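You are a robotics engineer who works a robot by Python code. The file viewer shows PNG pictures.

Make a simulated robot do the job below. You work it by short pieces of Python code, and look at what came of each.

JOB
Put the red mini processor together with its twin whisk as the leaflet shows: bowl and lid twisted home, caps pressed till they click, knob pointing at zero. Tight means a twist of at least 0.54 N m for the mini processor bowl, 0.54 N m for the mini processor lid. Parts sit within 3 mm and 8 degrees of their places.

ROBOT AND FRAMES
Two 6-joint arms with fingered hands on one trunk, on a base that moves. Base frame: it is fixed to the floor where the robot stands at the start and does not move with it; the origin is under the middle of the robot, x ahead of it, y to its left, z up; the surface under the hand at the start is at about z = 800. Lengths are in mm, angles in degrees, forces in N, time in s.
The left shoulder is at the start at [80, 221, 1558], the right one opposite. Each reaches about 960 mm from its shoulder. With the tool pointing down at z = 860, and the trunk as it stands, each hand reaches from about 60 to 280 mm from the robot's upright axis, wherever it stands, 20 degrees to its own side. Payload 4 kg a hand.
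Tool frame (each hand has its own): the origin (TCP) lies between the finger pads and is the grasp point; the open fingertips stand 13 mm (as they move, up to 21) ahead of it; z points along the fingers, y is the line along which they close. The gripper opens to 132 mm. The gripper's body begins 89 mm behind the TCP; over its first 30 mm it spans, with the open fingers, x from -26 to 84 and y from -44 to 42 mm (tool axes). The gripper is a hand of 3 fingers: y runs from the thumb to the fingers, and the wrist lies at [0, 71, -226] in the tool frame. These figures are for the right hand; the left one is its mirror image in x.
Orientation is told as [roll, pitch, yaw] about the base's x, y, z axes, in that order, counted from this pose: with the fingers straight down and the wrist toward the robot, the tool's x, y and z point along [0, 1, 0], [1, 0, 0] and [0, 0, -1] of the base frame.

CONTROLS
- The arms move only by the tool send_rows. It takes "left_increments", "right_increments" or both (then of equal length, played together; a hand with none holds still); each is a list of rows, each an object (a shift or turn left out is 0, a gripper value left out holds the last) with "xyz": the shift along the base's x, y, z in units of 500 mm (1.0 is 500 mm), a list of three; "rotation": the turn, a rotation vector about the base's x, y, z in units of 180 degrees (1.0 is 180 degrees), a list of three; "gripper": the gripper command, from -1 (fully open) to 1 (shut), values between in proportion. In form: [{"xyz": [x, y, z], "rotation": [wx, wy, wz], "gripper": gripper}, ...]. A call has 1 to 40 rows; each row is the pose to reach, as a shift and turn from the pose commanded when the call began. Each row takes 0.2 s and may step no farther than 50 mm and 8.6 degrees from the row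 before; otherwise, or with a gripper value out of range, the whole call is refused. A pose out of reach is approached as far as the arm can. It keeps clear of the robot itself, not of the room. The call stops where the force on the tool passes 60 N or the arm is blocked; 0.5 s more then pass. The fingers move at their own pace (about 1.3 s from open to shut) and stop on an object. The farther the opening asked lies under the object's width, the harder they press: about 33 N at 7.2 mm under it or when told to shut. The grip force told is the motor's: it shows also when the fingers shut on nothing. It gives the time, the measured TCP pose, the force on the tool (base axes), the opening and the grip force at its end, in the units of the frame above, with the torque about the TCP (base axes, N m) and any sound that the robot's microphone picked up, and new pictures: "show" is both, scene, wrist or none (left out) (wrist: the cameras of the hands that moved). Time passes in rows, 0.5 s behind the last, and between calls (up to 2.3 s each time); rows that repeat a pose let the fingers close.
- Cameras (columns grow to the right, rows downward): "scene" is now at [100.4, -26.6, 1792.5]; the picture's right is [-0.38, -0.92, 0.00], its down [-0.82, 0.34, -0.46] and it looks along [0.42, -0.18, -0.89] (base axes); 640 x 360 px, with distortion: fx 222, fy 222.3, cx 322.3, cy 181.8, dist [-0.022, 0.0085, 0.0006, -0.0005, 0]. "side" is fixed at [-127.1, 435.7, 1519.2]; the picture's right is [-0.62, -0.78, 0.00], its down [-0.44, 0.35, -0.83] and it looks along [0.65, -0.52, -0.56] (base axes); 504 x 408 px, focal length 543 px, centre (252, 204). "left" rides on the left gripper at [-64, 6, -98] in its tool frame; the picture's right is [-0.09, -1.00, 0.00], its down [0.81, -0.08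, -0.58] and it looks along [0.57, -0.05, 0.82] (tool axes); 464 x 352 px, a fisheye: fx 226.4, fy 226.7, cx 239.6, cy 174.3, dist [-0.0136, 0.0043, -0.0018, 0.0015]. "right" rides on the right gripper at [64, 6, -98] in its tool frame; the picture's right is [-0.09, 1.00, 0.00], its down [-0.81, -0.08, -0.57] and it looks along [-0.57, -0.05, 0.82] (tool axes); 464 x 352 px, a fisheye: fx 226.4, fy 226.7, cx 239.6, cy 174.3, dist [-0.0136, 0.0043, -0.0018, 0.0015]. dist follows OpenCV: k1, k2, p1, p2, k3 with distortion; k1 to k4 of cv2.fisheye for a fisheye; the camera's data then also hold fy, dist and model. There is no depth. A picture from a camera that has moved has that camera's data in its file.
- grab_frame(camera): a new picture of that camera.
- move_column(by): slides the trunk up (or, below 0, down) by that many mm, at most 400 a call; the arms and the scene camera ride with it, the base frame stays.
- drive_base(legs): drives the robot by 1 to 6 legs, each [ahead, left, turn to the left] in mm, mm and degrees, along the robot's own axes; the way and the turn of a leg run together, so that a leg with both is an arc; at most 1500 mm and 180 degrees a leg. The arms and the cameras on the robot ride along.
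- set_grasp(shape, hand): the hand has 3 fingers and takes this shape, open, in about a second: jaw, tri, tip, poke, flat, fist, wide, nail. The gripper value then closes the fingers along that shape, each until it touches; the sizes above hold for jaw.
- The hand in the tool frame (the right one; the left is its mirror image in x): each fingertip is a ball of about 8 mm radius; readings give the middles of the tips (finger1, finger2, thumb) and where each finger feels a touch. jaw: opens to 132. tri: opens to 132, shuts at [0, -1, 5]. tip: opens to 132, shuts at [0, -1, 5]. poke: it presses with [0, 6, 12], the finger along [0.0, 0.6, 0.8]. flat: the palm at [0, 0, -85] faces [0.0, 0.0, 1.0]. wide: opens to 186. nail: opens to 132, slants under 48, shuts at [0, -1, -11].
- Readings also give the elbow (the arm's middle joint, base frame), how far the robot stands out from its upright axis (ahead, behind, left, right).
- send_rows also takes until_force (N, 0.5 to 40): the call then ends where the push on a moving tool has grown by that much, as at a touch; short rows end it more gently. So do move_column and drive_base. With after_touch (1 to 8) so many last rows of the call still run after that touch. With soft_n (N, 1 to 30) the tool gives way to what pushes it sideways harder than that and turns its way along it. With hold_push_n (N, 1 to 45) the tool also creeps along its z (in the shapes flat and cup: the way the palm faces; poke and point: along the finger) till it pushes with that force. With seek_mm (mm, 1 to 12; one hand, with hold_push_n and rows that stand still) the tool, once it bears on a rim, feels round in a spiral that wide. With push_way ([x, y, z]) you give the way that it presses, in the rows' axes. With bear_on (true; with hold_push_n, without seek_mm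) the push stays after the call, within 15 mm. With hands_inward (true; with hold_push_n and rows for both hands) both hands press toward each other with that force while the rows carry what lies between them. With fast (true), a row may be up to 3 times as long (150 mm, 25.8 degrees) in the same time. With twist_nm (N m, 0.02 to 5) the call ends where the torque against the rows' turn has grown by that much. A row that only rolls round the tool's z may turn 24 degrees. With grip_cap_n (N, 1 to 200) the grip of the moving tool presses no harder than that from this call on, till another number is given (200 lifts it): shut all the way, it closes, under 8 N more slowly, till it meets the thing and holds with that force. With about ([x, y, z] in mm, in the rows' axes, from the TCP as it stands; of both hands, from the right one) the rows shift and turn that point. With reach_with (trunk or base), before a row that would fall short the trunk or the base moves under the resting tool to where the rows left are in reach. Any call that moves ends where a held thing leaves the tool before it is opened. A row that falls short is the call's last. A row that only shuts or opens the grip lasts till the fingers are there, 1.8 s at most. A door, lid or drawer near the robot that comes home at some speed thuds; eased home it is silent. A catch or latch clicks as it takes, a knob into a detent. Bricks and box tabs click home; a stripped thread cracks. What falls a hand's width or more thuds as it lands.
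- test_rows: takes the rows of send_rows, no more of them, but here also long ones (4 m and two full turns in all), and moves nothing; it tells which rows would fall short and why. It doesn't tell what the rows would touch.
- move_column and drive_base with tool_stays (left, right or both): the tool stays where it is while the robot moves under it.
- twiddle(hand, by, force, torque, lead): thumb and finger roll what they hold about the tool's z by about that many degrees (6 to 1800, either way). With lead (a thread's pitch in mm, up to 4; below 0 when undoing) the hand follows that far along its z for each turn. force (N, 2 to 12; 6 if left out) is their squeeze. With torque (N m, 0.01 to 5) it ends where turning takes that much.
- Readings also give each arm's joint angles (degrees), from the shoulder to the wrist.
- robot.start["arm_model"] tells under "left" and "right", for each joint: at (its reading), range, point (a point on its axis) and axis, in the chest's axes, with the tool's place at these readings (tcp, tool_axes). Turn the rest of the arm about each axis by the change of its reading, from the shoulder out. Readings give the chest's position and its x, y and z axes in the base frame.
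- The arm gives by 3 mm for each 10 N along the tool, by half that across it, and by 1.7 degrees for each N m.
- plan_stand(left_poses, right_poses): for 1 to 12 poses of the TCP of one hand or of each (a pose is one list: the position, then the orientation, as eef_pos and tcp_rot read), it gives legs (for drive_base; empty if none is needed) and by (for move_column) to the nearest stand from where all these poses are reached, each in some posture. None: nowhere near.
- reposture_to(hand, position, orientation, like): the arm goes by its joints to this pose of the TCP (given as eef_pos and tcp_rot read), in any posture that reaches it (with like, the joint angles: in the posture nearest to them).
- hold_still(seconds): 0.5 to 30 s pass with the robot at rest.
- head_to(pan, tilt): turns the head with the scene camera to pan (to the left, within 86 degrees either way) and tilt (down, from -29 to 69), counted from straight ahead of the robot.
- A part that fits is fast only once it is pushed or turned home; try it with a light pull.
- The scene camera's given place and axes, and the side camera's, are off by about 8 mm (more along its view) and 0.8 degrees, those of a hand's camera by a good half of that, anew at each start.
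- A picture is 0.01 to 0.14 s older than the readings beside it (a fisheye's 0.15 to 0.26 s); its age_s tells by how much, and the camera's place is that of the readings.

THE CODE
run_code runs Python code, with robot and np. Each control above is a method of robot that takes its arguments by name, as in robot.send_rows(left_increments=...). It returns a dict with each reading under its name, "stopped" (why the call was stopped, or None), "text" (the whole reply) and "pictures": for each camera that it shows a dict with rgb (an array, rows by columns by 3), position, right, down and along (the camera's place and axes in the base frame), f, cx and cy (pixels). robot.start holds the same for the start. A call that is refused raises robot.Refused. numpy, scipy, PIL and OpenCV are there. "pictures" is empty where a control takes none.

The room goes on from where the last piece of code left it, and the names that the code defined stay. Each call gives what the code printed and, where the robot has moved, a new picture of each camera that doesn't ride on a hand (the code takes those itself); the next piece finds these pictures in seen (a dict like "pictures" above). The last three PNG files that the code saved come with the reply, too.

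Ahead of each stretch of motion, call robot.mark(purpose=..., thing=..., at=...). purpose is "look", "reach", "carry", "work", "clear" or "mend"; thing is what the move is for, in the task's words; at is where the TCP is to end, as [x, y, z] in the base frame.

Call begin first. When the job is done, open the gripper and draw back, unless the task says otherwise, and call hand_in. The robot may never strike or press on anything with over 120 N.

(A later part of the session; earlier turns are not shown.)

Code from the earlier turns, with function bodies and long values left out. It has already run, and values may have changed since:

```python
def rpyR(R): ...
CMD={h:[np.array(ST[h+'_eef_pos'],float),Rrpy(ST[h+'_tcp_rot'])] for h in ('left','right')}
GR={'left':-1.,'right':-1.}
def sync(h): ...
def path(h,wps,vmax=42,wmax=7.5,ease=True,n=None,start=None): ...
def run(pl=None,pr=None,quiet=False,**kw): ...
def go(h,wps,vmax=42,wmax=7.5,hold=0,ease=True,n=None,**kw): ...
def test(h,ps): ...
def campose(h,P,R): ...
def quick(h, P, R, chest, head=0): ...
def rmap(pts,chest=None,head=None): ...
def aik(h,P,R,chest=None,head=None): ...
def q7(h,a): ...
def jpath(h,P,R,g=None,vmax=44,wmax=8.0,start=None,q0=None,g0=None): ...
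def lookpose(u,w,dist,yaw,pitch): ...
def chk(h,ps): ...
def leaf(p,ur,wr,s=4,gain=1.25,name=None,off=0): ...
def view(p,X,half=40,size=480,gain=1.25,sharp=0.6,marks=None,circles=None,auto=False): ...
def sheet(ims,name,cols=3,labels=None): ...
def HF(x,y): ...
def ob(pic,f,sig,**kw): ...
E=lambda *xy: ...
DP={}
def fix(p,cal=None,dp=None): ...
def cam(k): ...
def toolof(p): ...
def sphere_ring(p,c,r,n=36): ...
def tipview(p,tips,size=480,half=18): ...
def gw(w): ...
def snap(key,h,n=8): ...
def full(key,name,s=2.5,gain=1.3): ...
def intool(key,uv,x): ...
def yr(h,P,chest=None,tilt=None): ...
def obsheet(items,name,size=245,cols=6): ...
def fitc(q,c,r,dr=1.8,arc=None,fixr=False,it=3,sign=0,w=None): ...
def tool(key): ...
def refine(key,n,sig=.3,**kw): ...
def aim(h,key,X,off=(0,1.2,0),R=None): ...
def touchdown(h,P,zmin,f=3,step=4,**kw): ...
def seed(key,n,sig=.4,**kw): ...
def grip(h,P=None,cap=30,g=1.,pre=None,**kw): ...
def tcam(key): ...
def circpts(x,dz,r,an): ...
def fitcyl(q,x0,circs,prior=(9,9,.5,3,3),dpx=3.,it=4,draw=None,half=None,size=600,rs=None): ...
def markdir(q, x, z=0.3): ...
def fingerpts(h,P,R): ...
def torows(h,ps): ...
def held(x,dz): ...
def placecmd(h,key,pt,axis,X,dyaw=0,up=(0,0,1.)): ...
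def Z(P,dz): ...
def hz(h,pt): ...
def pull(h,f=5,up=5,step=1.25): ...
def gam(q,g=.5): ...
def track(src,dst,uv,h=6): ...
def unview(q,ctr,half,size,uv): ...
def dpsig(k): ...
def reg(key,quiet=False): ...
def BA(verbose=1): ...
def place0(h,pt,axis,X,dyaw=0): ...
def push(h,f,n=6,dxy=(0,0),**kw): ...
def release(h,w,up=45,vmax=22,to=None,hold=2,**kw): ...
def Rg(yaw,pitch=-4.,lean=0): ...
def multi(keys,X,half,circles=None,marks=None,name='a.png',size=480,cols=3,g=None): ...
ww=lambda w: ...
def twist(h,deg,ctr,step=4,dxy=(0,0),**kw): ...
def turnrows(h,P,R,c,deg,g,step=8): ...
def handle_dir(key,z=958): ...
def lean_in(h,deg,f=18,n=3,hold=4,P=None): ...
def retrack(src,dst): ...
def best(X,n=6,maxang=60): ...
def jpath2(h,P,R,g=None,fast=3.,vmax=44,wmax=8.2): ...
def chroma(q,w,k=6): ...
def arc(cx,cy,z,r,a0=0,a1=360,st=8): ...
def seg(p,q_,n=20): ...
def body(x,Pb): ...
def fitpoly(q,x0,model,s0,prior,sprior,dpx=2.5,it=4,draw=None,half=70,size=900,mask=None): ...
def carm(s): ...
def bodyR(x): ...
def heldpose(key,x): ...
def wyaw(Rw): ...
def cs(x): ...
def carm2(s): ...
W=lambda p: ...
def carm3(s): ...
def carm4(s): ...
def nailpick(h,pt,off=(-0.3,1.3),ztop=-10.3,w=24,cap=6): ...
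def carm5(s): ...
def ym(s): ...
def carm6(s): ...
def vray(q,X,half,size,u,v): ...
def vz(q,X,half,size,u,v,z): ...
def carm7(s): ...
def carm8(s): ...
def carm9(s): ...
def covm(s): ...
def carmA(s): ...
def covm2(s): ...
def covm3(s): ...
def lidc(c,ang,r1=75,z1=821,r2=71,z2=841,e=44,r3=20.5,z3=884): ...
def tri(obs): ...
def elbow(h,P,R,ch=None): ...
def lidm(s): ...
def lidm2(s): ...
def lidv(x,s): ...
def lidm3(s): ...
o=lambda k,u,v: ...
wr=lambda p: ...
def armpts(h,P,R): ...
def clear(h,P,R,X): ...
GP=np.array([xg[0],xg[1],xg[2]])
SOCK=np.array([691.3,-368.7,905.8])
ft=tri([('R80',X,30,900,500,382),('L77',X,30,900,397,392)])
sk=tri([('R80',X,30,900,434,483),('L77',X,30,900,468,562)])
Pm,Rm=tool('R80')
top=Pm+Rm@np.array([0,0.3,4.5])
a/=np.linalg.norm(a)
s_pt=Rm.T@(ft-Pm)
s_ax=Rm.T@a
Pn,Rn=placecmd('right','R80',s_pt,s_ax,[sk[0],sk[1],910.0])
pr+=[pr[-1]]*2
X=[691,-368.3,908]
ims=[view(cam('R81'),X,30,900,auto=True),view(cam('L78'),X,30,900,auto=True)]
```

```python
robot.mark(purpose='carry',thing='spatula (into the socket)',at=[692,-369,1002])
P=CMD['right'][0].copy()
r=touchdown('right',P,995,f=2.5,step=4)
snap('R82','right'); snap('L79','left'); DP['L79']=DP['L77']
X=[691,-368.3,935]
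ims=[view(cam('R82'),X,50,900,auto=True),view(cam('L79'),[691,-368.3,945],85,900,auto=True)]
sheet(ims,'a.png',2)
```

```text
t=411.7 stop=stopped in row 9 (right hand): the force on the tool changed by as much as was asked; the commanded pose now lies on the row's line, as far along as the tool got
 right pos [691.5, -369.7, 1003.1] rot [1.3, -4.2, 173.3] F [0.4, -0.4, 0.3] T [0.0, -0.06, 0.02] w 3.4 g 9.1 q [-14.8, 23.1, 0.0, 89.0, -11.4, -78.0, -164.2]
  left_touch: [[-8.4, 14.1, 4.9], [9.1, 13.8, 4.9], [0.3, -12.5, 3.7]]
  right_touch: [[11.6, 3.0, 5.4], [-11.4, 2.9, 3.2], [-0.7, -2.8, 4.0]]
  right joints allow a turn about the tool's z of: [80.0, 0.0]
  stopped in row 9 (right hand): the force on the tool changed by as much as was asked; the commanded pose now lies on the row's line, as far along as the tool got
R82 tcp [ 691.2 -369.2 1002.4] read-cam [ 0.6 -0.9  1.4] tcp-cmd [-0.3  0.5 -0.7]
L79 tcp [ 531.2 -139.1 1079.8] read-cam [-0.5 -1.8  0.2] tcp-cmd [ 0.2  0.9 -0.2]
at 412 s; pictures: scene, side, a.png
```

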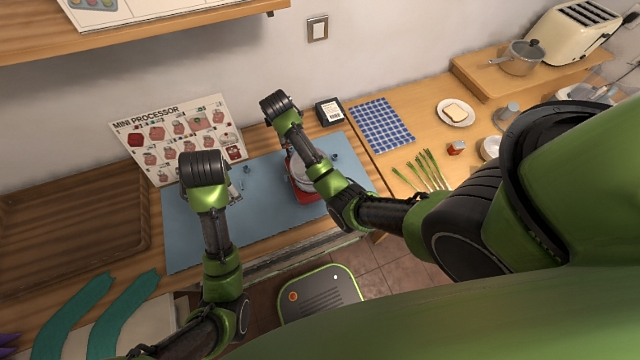

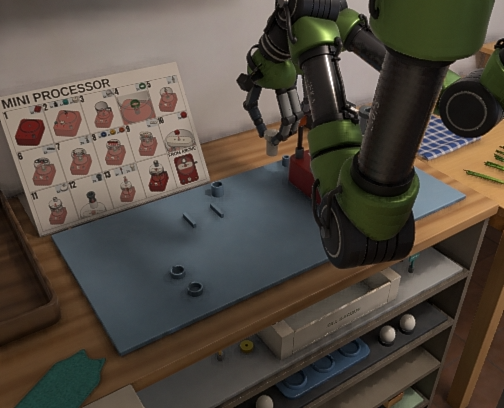

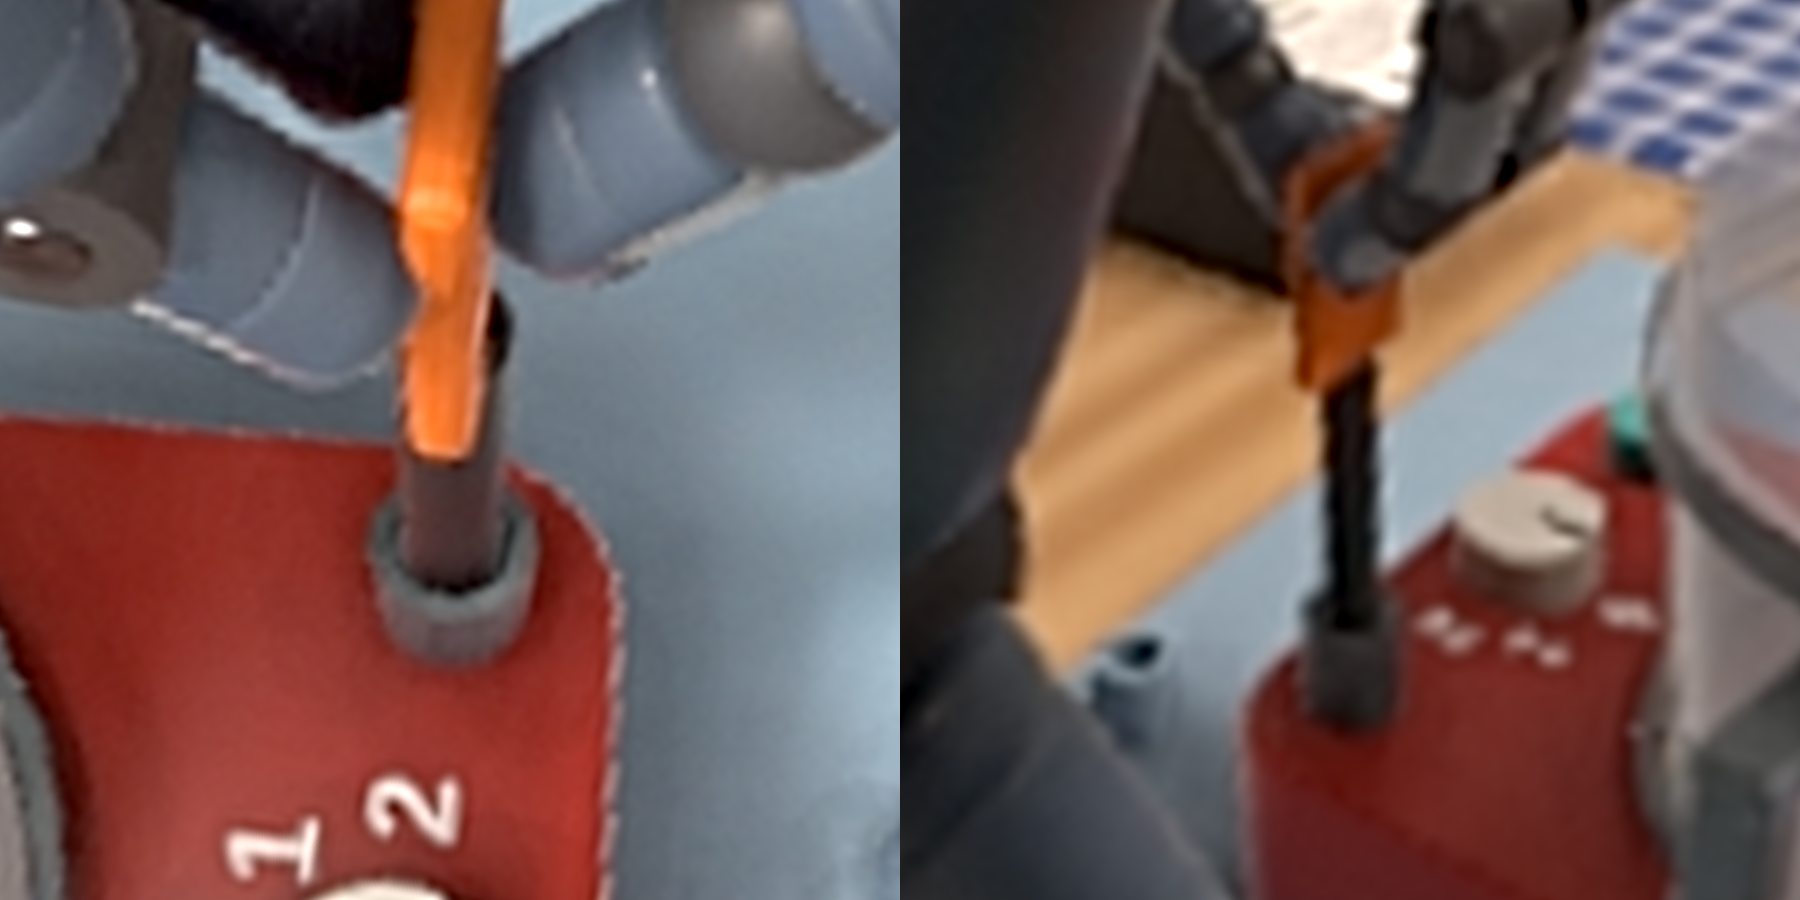

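```python
robot.mark(purpose='clear',thing='spatula',at=[712,-640,1090])
Pr,Rr=CMD['right']
pr=[[Pr,Rr,gw(24)]]*2; GR['right']=gw(24)
pr+=path('right',[(Z(Pr,45),None,None)],vmax=22,ease=False)
assert chk('right',pr)
r=run(None,pr,quiet=True)
robot.mark(purpose='carry',thing='inner pusher (right hand draws aside)',at=[531,-405,1105])
pr=path('right',[((705,-450,1080),Rg(163,-2),gw(50)),((708,-640,1090),Rg(143,0),-1.)],vmax=42)
pl=path('left',[((532,-280,1108),Rg(184,-3),None),((531.2,-405.3,1105),Rg(180,-3),None)],vmax=34)
pl=[[CMD['left'][0],CMD['left'][1],GR['left']]]*1+pl+[pl[-1]]*2
assert chk('left',pl) and chk('right',pr)
print(len(pl),len(pr),min(np.linalg.norm(wr(a_)-wr(pr[min(i,len(pr)-1)])) for i,a_ in enumerate(pl)))
r=run(pl,pr)
snap('L80','left'); snap('R83','right'); snap('D26','side')
full('L80','a.png'); full('R83','b.png')
```

```text
right reach margin 153 bend max 84 roll -166..-164
left reach margin 204 bend max 106 roll 141..156
right reach margin 159 bend max 87 roll -165..-162
13 9 263.23788028442823
t=417.7 stop=None
 left pos [531.7, -403.9, 1104.7] rot [0.0, -2.7, 179.9] F [0.3, 1.1, 0.8] T [0.01, 0.02, -0.01] w 22.6 g 6.4 q [-47.7, 26.9, 0.0, 101.4, -29.1, -101.4, -140.9]
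 right pos [706.6, -639.5, 1091.0] rot [0.3, -0.3, 142.9] F [-0.1, -0.1, 0.2] T [0.04, 0.0, -0.01] w 131.9 g 0.0 q [11.2, 31.2, 0.0, 90.8, -14.0, -84.4, -161.8]
  left_mean force: [-0.03, -0.11, -0.04]
  left_touch: [[-6.9, 14.8, 4.9], [9.7, 13.8, 5.0], [-0.1, -12.9, 4.7]]
  right_mean force: [0.05, 0.13, -0.11]
  left joints allow a turn about the tool's z of: [30.0, -30.0]
  right joints allow a turn about the tool's z of: [70.0, -10.0]
L80 tcp [ 531.7 -403.6 1104.3] read-cam [-0.  -0.5  0.8] tcp-cmd [ 0.5  1.7 -0.7]
R83 tcp [ 707.3 -639.5 1091. ] read-cam [-1.5  0.   0. ] tcp-cmd [-0.7  0.5  1. ]
at 418 s; pictures: scene, side, a.png, b.png
```

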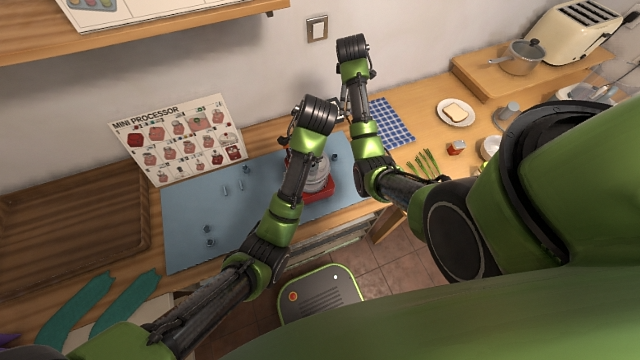

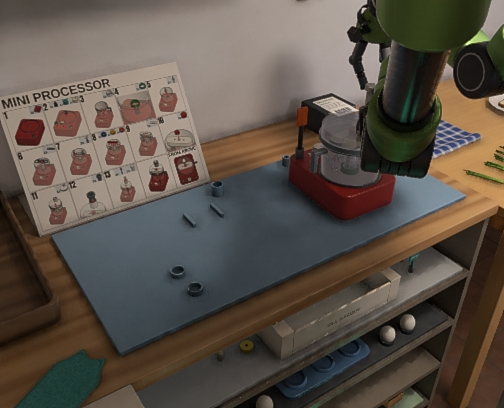

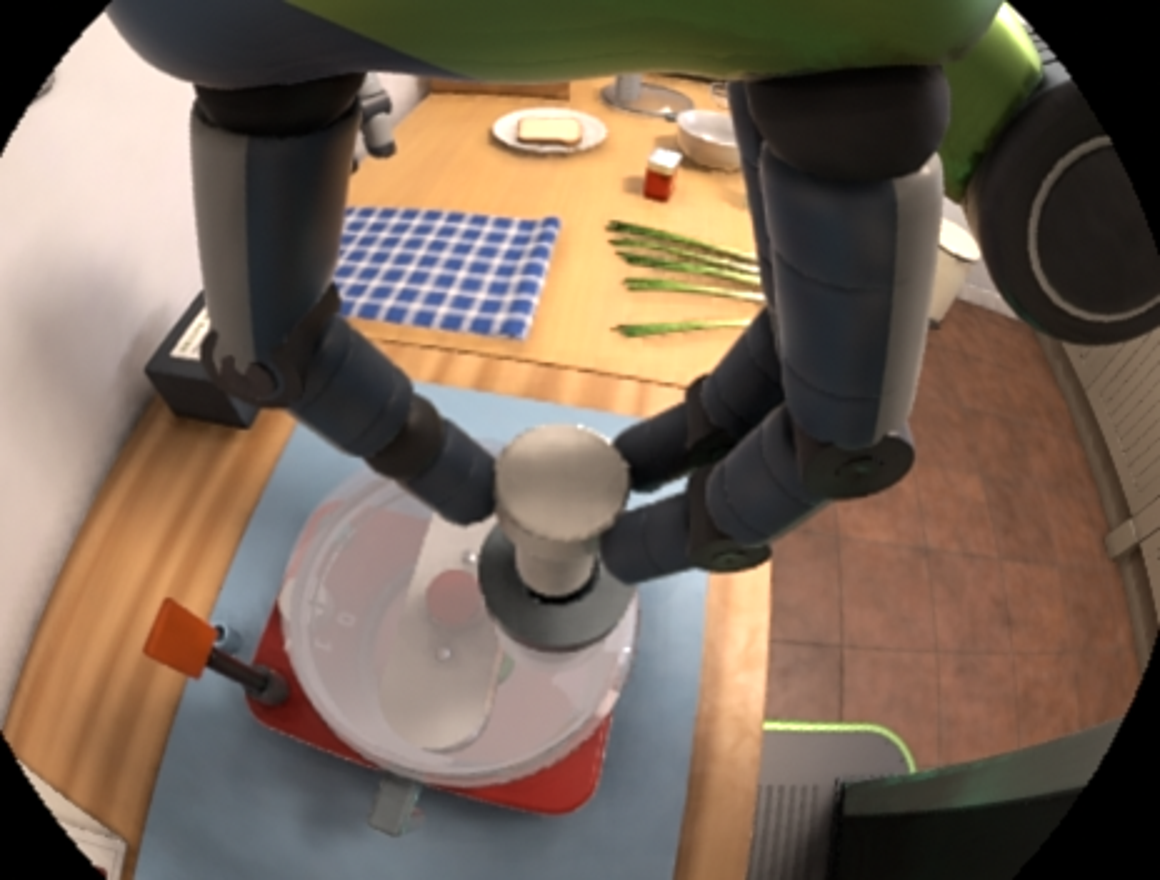

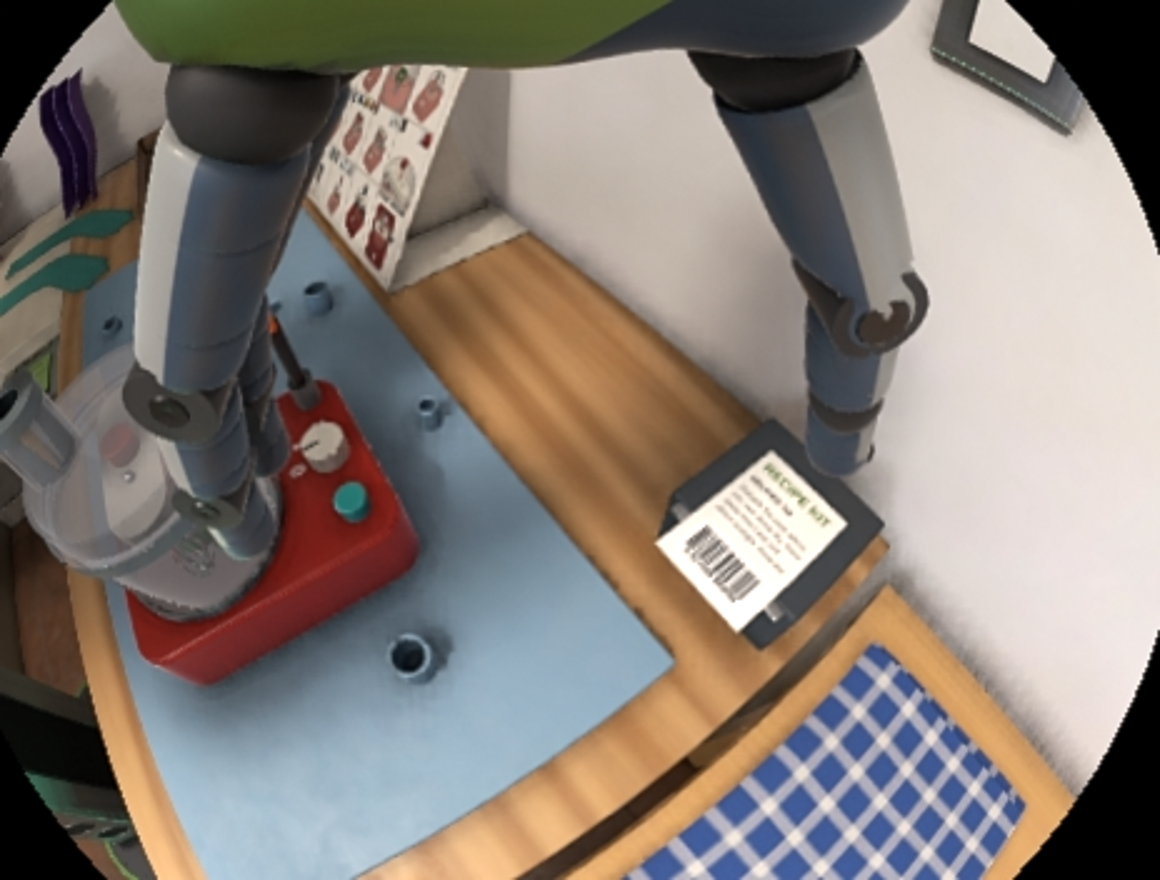

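```python
dr=[]
xg2=fitcyl(cam('L80'),GP,[(0,24,(80,110)),(0,24,(250,285)),(0,12,(130,230)),(-10,24,(135,225))],prior=(4,4,.3,.3,.3),rs=.15,draw=dr,half=40,size=800)
xi3=fitcyl(tcam('L80'),[1,-1.5,0.3],[(0,14.8,(-70,70)),(-43,10.4,(120,240))],prior=(1,3,.8,3,2),rs=.2,draw=dr,half=40,size=800)
i_pt,i_ax=held(xi3,-43); Pm,Rm=tool('L80'); print('foot',(Pm+Rm@i_pt).round(1),'axis',(Rm@i_ax).round(3),'bore',xg2[:3].round(1))
dr.append(view(cam('L80'),[530,-405,1058],28,800,auto=True))
dr.append(view(cam('D26'),[530,-405,1070],60,800,auto=True))
sheet(dr,'a.png',2)
```

```text
fit [ 528.63 -406.38 1052.14    0.      0.01] dr [-0.04 -0.04 -0.01  0.01] sd [0.14 0.16 0.29 0.3  0.3 ] cost/n 0.07
fit [ 0.89 -1.51  0.39  2.17  0.87] dr [0.02 0.05] sd [0.6  0.19 0.64 0.38 0.75] cost/n 0.08
foot [ 529.8 -403.8 1061.8] axis [ 0.01  -0.016  1.   ] bore [ 528.6 -406.4 1052.1]
at 418 s; pictures: a.png
```

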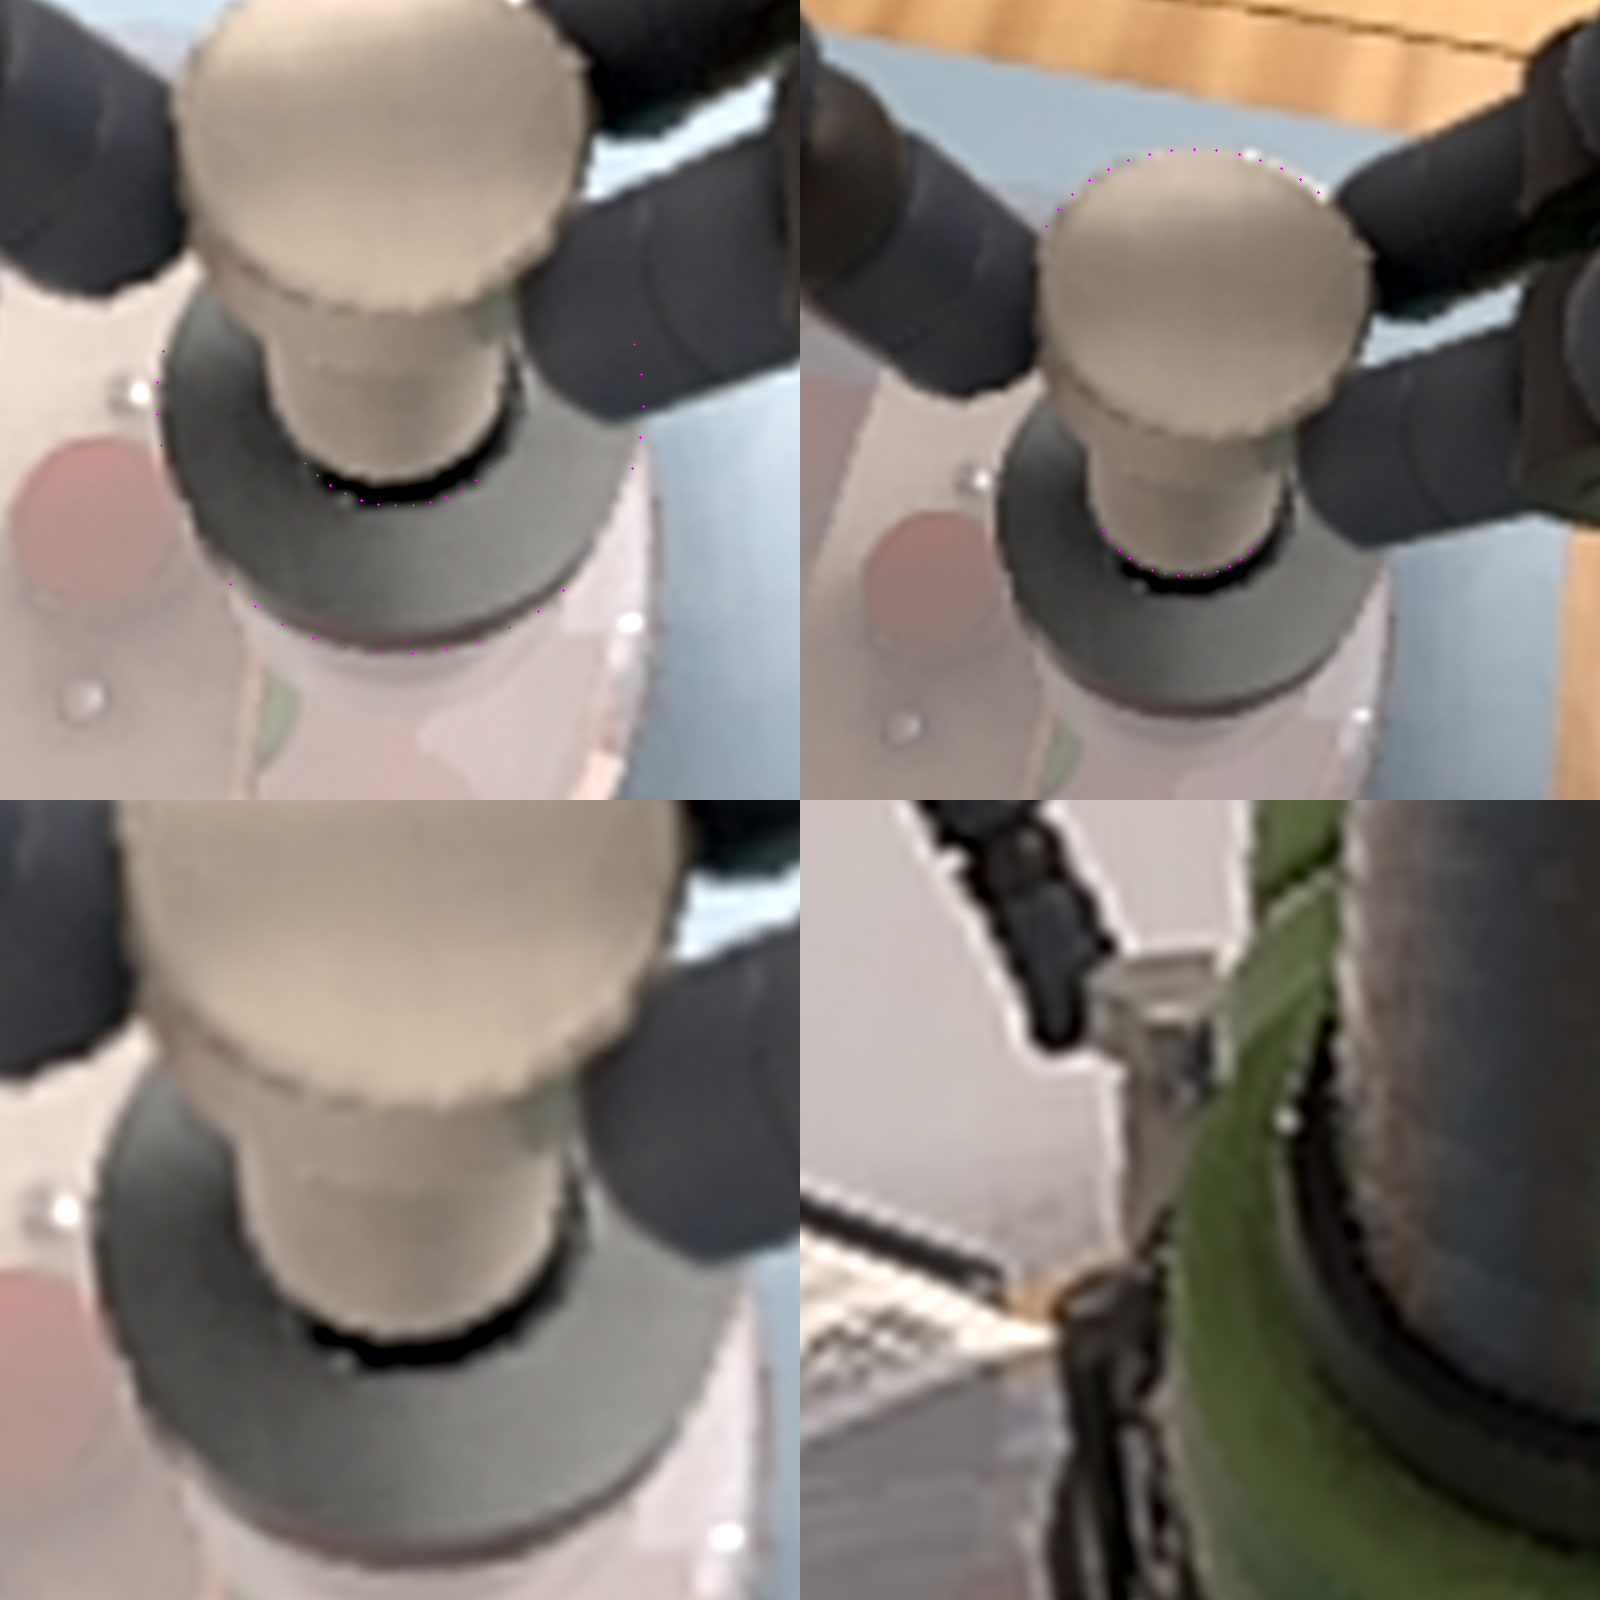

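```python
robot.mark(purpose='carry',thing='inner pusher (into the grey pusher)',at=[530,-406,1066])
Pn,Rn=placecmd('left','L80',i_pt,i_ax*.6+.4*Rm.T@np.array([0,0,1.]),[xg2[0],xg2[1]+.2,1061.8]); print(Pn,rpyR(Rn))
ps=[[np.array([Pn[0],Pn[1],z]),Rn,GR['left']] for z in np.r_[1103,1100,np.arange(1096,1063,-4.)]]
assert chk('left',ps)
r=run(ps,None,until_force=2.5)
snap('L81','left'); snap('R84','right')
sheet([view(cam('L81'),[530,-405,1058],45,800,auto=True),view(cam('R84'),[530,-405,1045],60,800,auto=True)],'a.png',2)
```

```text
[ 529.78782834 -407.23428562 1105.02546638] [  0.54809386  -2.64554155 179.97300784]
left reach margin 195 bend max 101 roll 137..140
t=420.6 stop=stopped in row 11 (left hand): the force on the tool changed by as much as was asked; the commanded pose now lies on the row's line, as far along as the tool got
 left pos [529.4, -406.0, 1068.9] rot [0.1, -2.4, 179.9] F [0.4, -0.7, 0.5] T [-0.01, -0.02, 0.0] w 23.3 g 7.3 q [-48.3, 23.9, 0.0, 99.0, -29.1, -96.6, -137.9]
  left_touch: [[-7.5, 14.2, 4.6], [9.7, 14.4, 5.7], [0.6, -12.9, 3.5]]
  left joints allow a turn about the tool's z of: [40.0, -40.0]
  stopped in row 11 (left hand): the force on the tool changed by as much as was asked; the commanded pose now lies on the row's line, as far along as the tool got
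L81 tcp [ 529.7 -406.1 1067.9] read-cam [-0.7  0.3  2. ] tcp-cmd [ 0.3 -0.1 -1. ]
R84 tcp [ 707.7 -639.9 1090.2] read-cam [-0.9  1.2  0.6] tcp-cmd [-0.3  0.1  0.2]
at 421 s; pictures: scene, side, a.png
```

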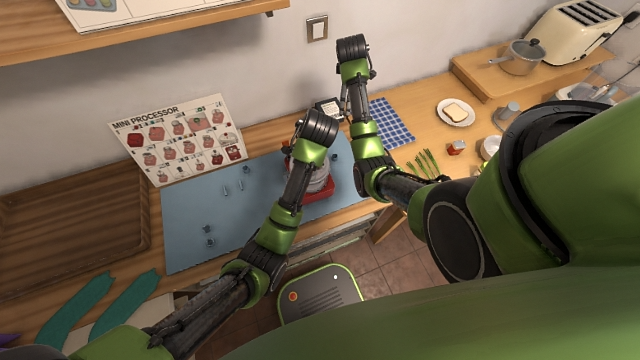

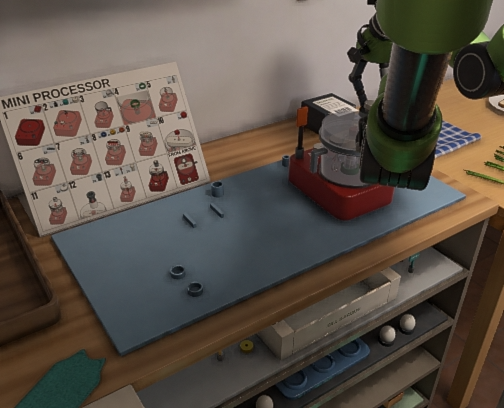

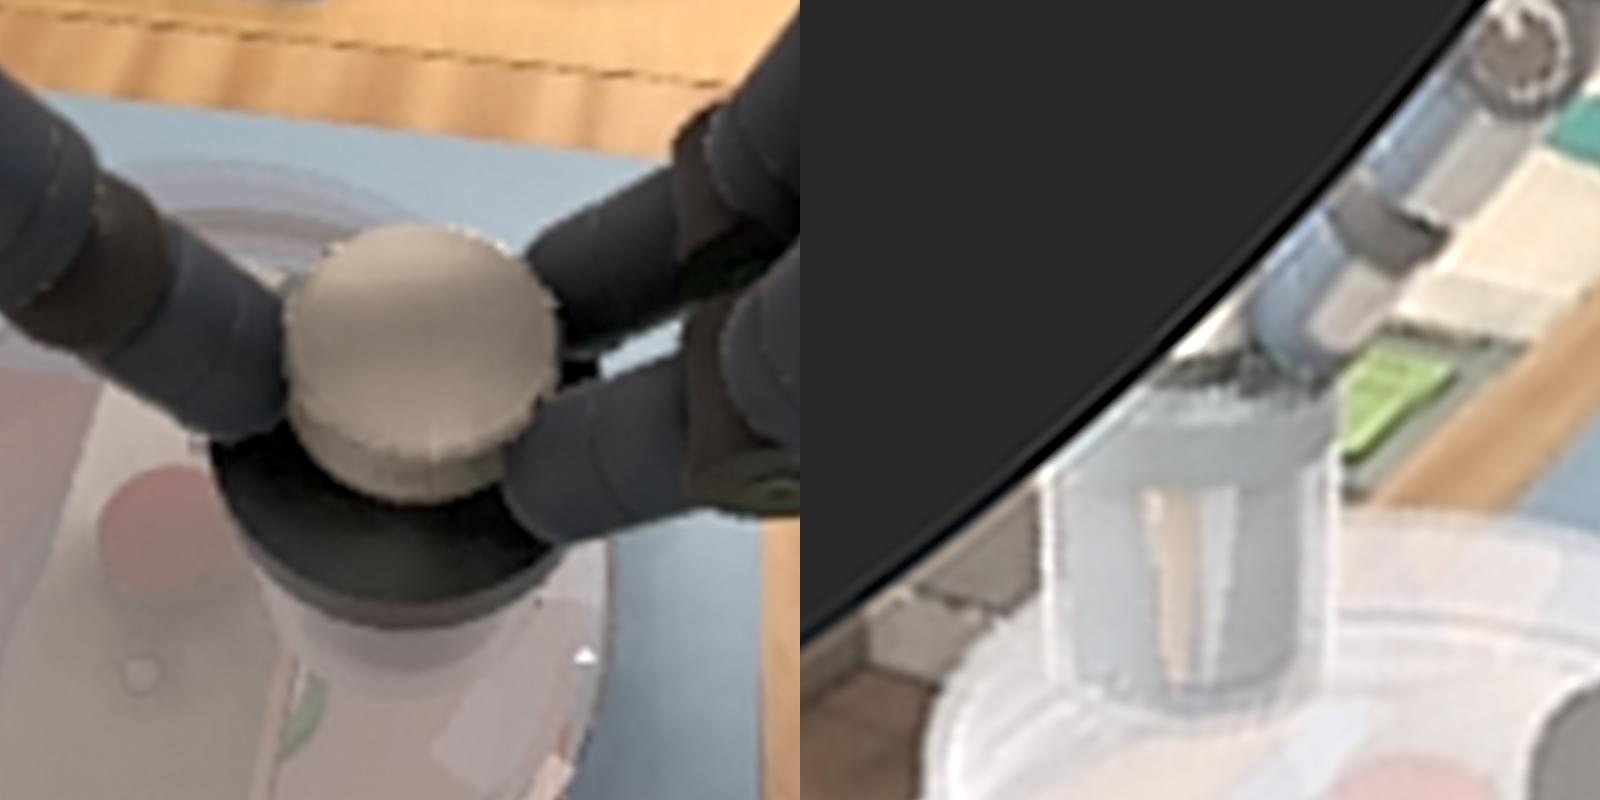

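```python
robot.mark(purpose='clear',thing='inner pusher',at=[530,-406,1110])
P,R=CMD['left']
pl=[[Z(P,1),R,gw(46)]]*2; GR['left']=gw(46)
pl+=path('left',[(Z(P,42),None,gw(70))],vmax=22,start=(Z(P,1),R)); pl+=[pl[-1]]*2
assert chk('left',pl)
r=run(pl,None)
print([l for l in r['text'].split('\n') if 'heard' in l or 'sound' in l])
snap('L82','left'); snap('R85','right')
dr=[]
xg3=fitcyl(cam('L82'),GP,[(0,24,(-110,110)),(-10,24,(135,225))],prior=(4,4,.5,.3,.3),rs=.15,draw=dr,half=40,size=800)
xi4=fitcyl(cam('L82'),[xg3[0],xg3[1],1062.3],[(0,14.8,(-100,100)),(-10,15,(140,220))],prior=(2,2,3,.3,.3),rs=.1,draw=dr,half=40,size=800)
dr.append(view(cam('R85'),[530,-405,1045],60,800,auto=True))
sheet(dr,'a.png',2); full('L82','b.png')
```

```text
left reach margin 197 bend max 102 roll 138..141
t=423.2 stop=None
 left pos [529.4, -406.6, 1109.0] rot [0.2, -2.4, 179.9] F [0.2, -0.2, -0.1] T [0.0, -0.03, -0.02] w 69.5 g 0.0 q [-48.3, 27.0, 0.0, 101.8, -29.6, -101.7, -140.8]
  left_mean force: [0.21, 0.09, -0.03]
  right_mean force: [0.14, 0.09, 0.41]
  left joints allow a turn about the tool's z of: [30.0, -30.0]
[]
L82 tcp [ 529.6 -405.5 1109.2] read-cam [-0.5 -2.2 -0.4] tcp-cmd [ 0.2  0.5 -1.7]
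R85 tcp [ 707.5 -639.5 1090.5] read-cam [-0.9  1.2  0.6] tcp-cmd [-0.5  0.5  0.5]
fit [ 528.05 -406.45 1051.84    0.02    0.01] dr [-0.14 -0.07] sd [0.09 0.2  0.43 0.3  0.3 ] cost/n 0.03
fit [ 528.33 -406.6  1061.57    0.01   -0.02] dr [ 0.01 -0.01] sd [0.11 0.38 0.89 0.3  0.3 ] cost/n 0.03
at 423 s; pictures: scene, side, a.png, b.png
```

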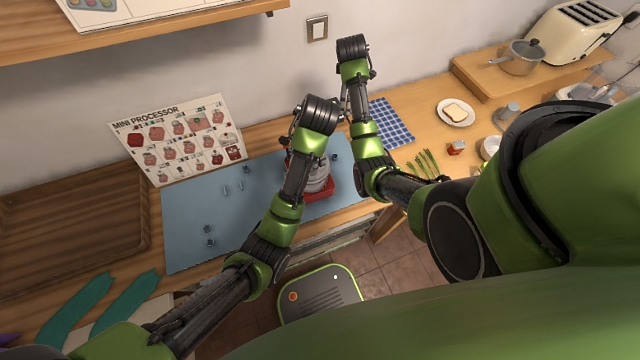

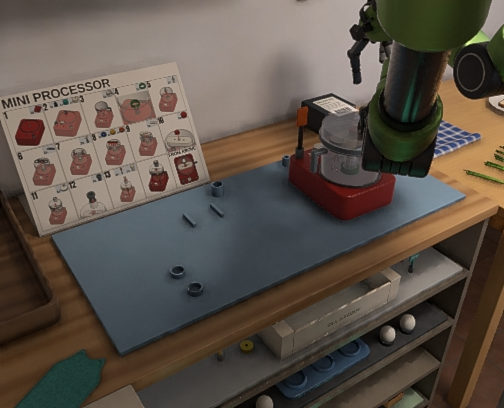

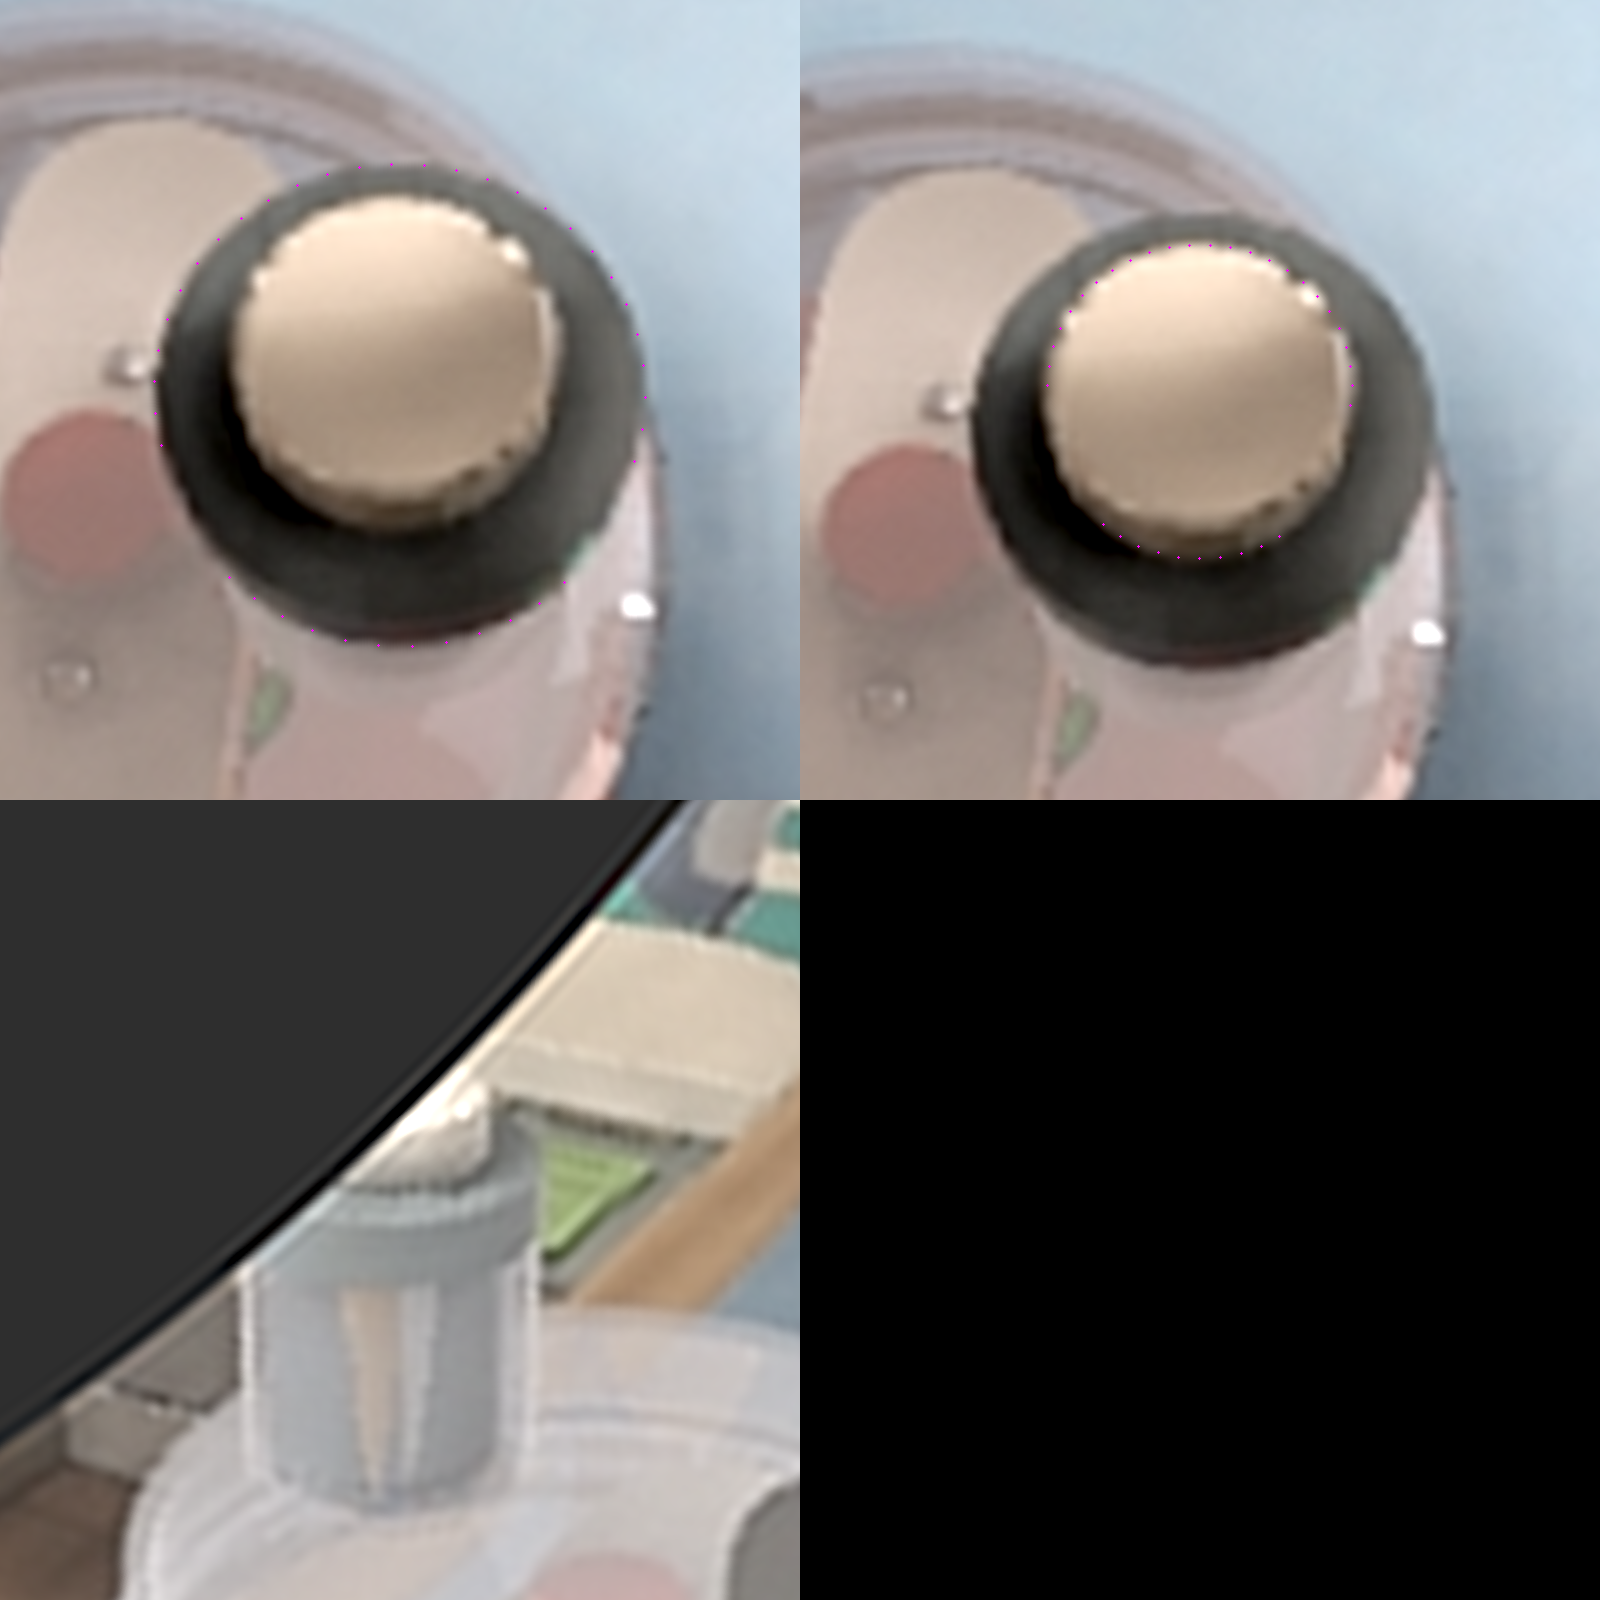

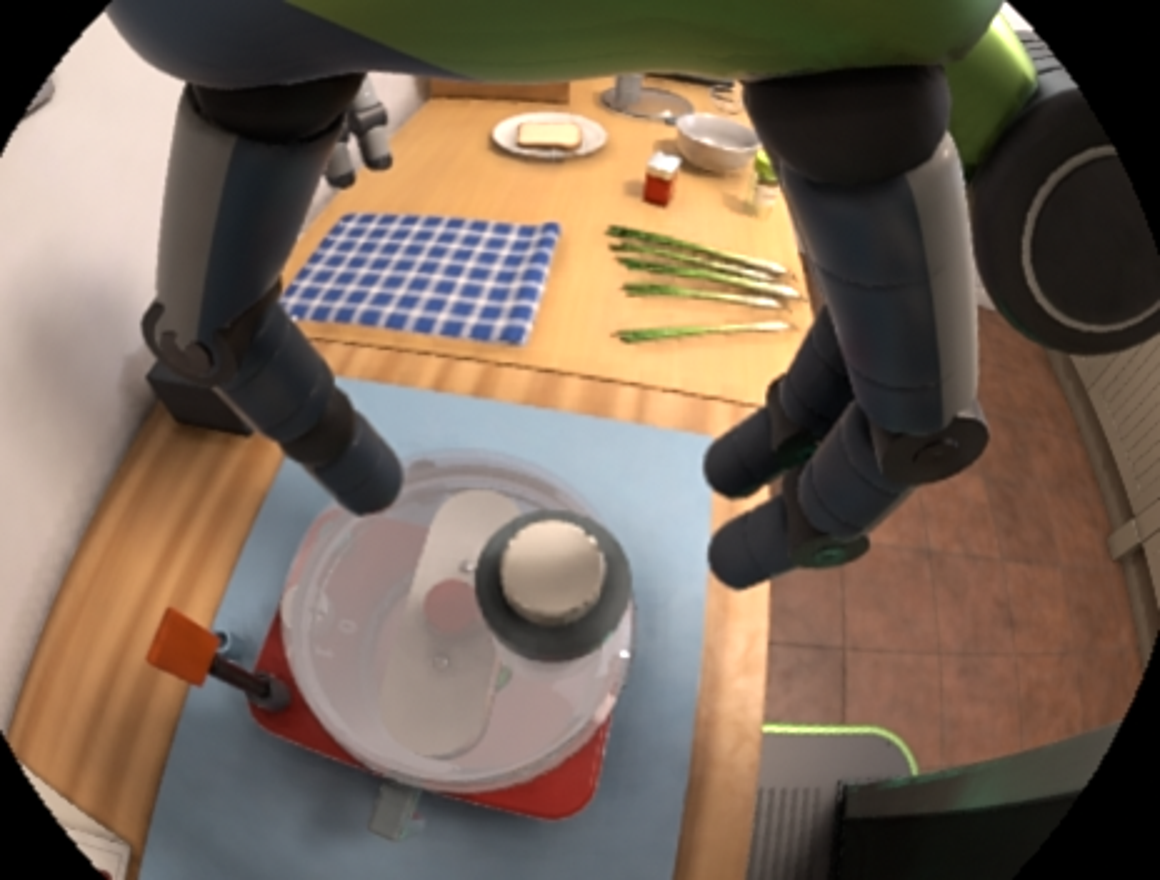

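```python
robot.mark(purpose='clear',thing='mini processor',at=[528,-110,1100])
pl=path('left',[((530,-280,1115),Rg(184,-2),gw(105)),((528,-110,1100),Rg(196,0),-1.)],vmax=42); pl+=[pl[-1]]*2
assert chk('left',pl)
r=run(pl,None)
snap('L83','left'); snap('R86','right'); snap('D27','side'); snap('S29','scene')
sheet([view(cam('L83'),[600,-405,950],150,900,auto=True),view(cam('S29'),[600,-410,950],160,900,auto=True),view(cam('R86'),[620,-410,930],150,900,auto=True),view(cam('L82'),[620,-400,950],130,900,auto=True)],'a.png',2)
full('L83','b.png')
```

```text
left reach margin 224 bend max 106 roll 142..155
t=426.0 stop=None
 left pos [527.3, -109.3, 1099.9] rot [0.4, -0.3, -164.1] F [0.1, 0.5, 0.3] T [-0.04, 0.03, 0.03] w 132.0 g 0.1 q [-17.3, 3.0, 0.0, 134.9, -23.3, -102.9, -154.9]
  left_mean force: [-0.09, 0.15, 0.05]
  right_mean force: [-0.19, 0.07, -0.06]
  left joints allow a turn about the tool's z of: [20.0, -30.0]
L83 tcp [ 527.4 -109.2 1099.9] read-cam [-0.1 -0.2 -0. ] tcp-cmd [-0.6  0.8 -0.1]
R86 tcp [ 707.8 -638.3 1090.2] read-cam [-2.   1.5  0.9] tcp-cmd [-0.2  1.7  0.2]
at 426 s; pictures: scene, side, a.png, b.png
```

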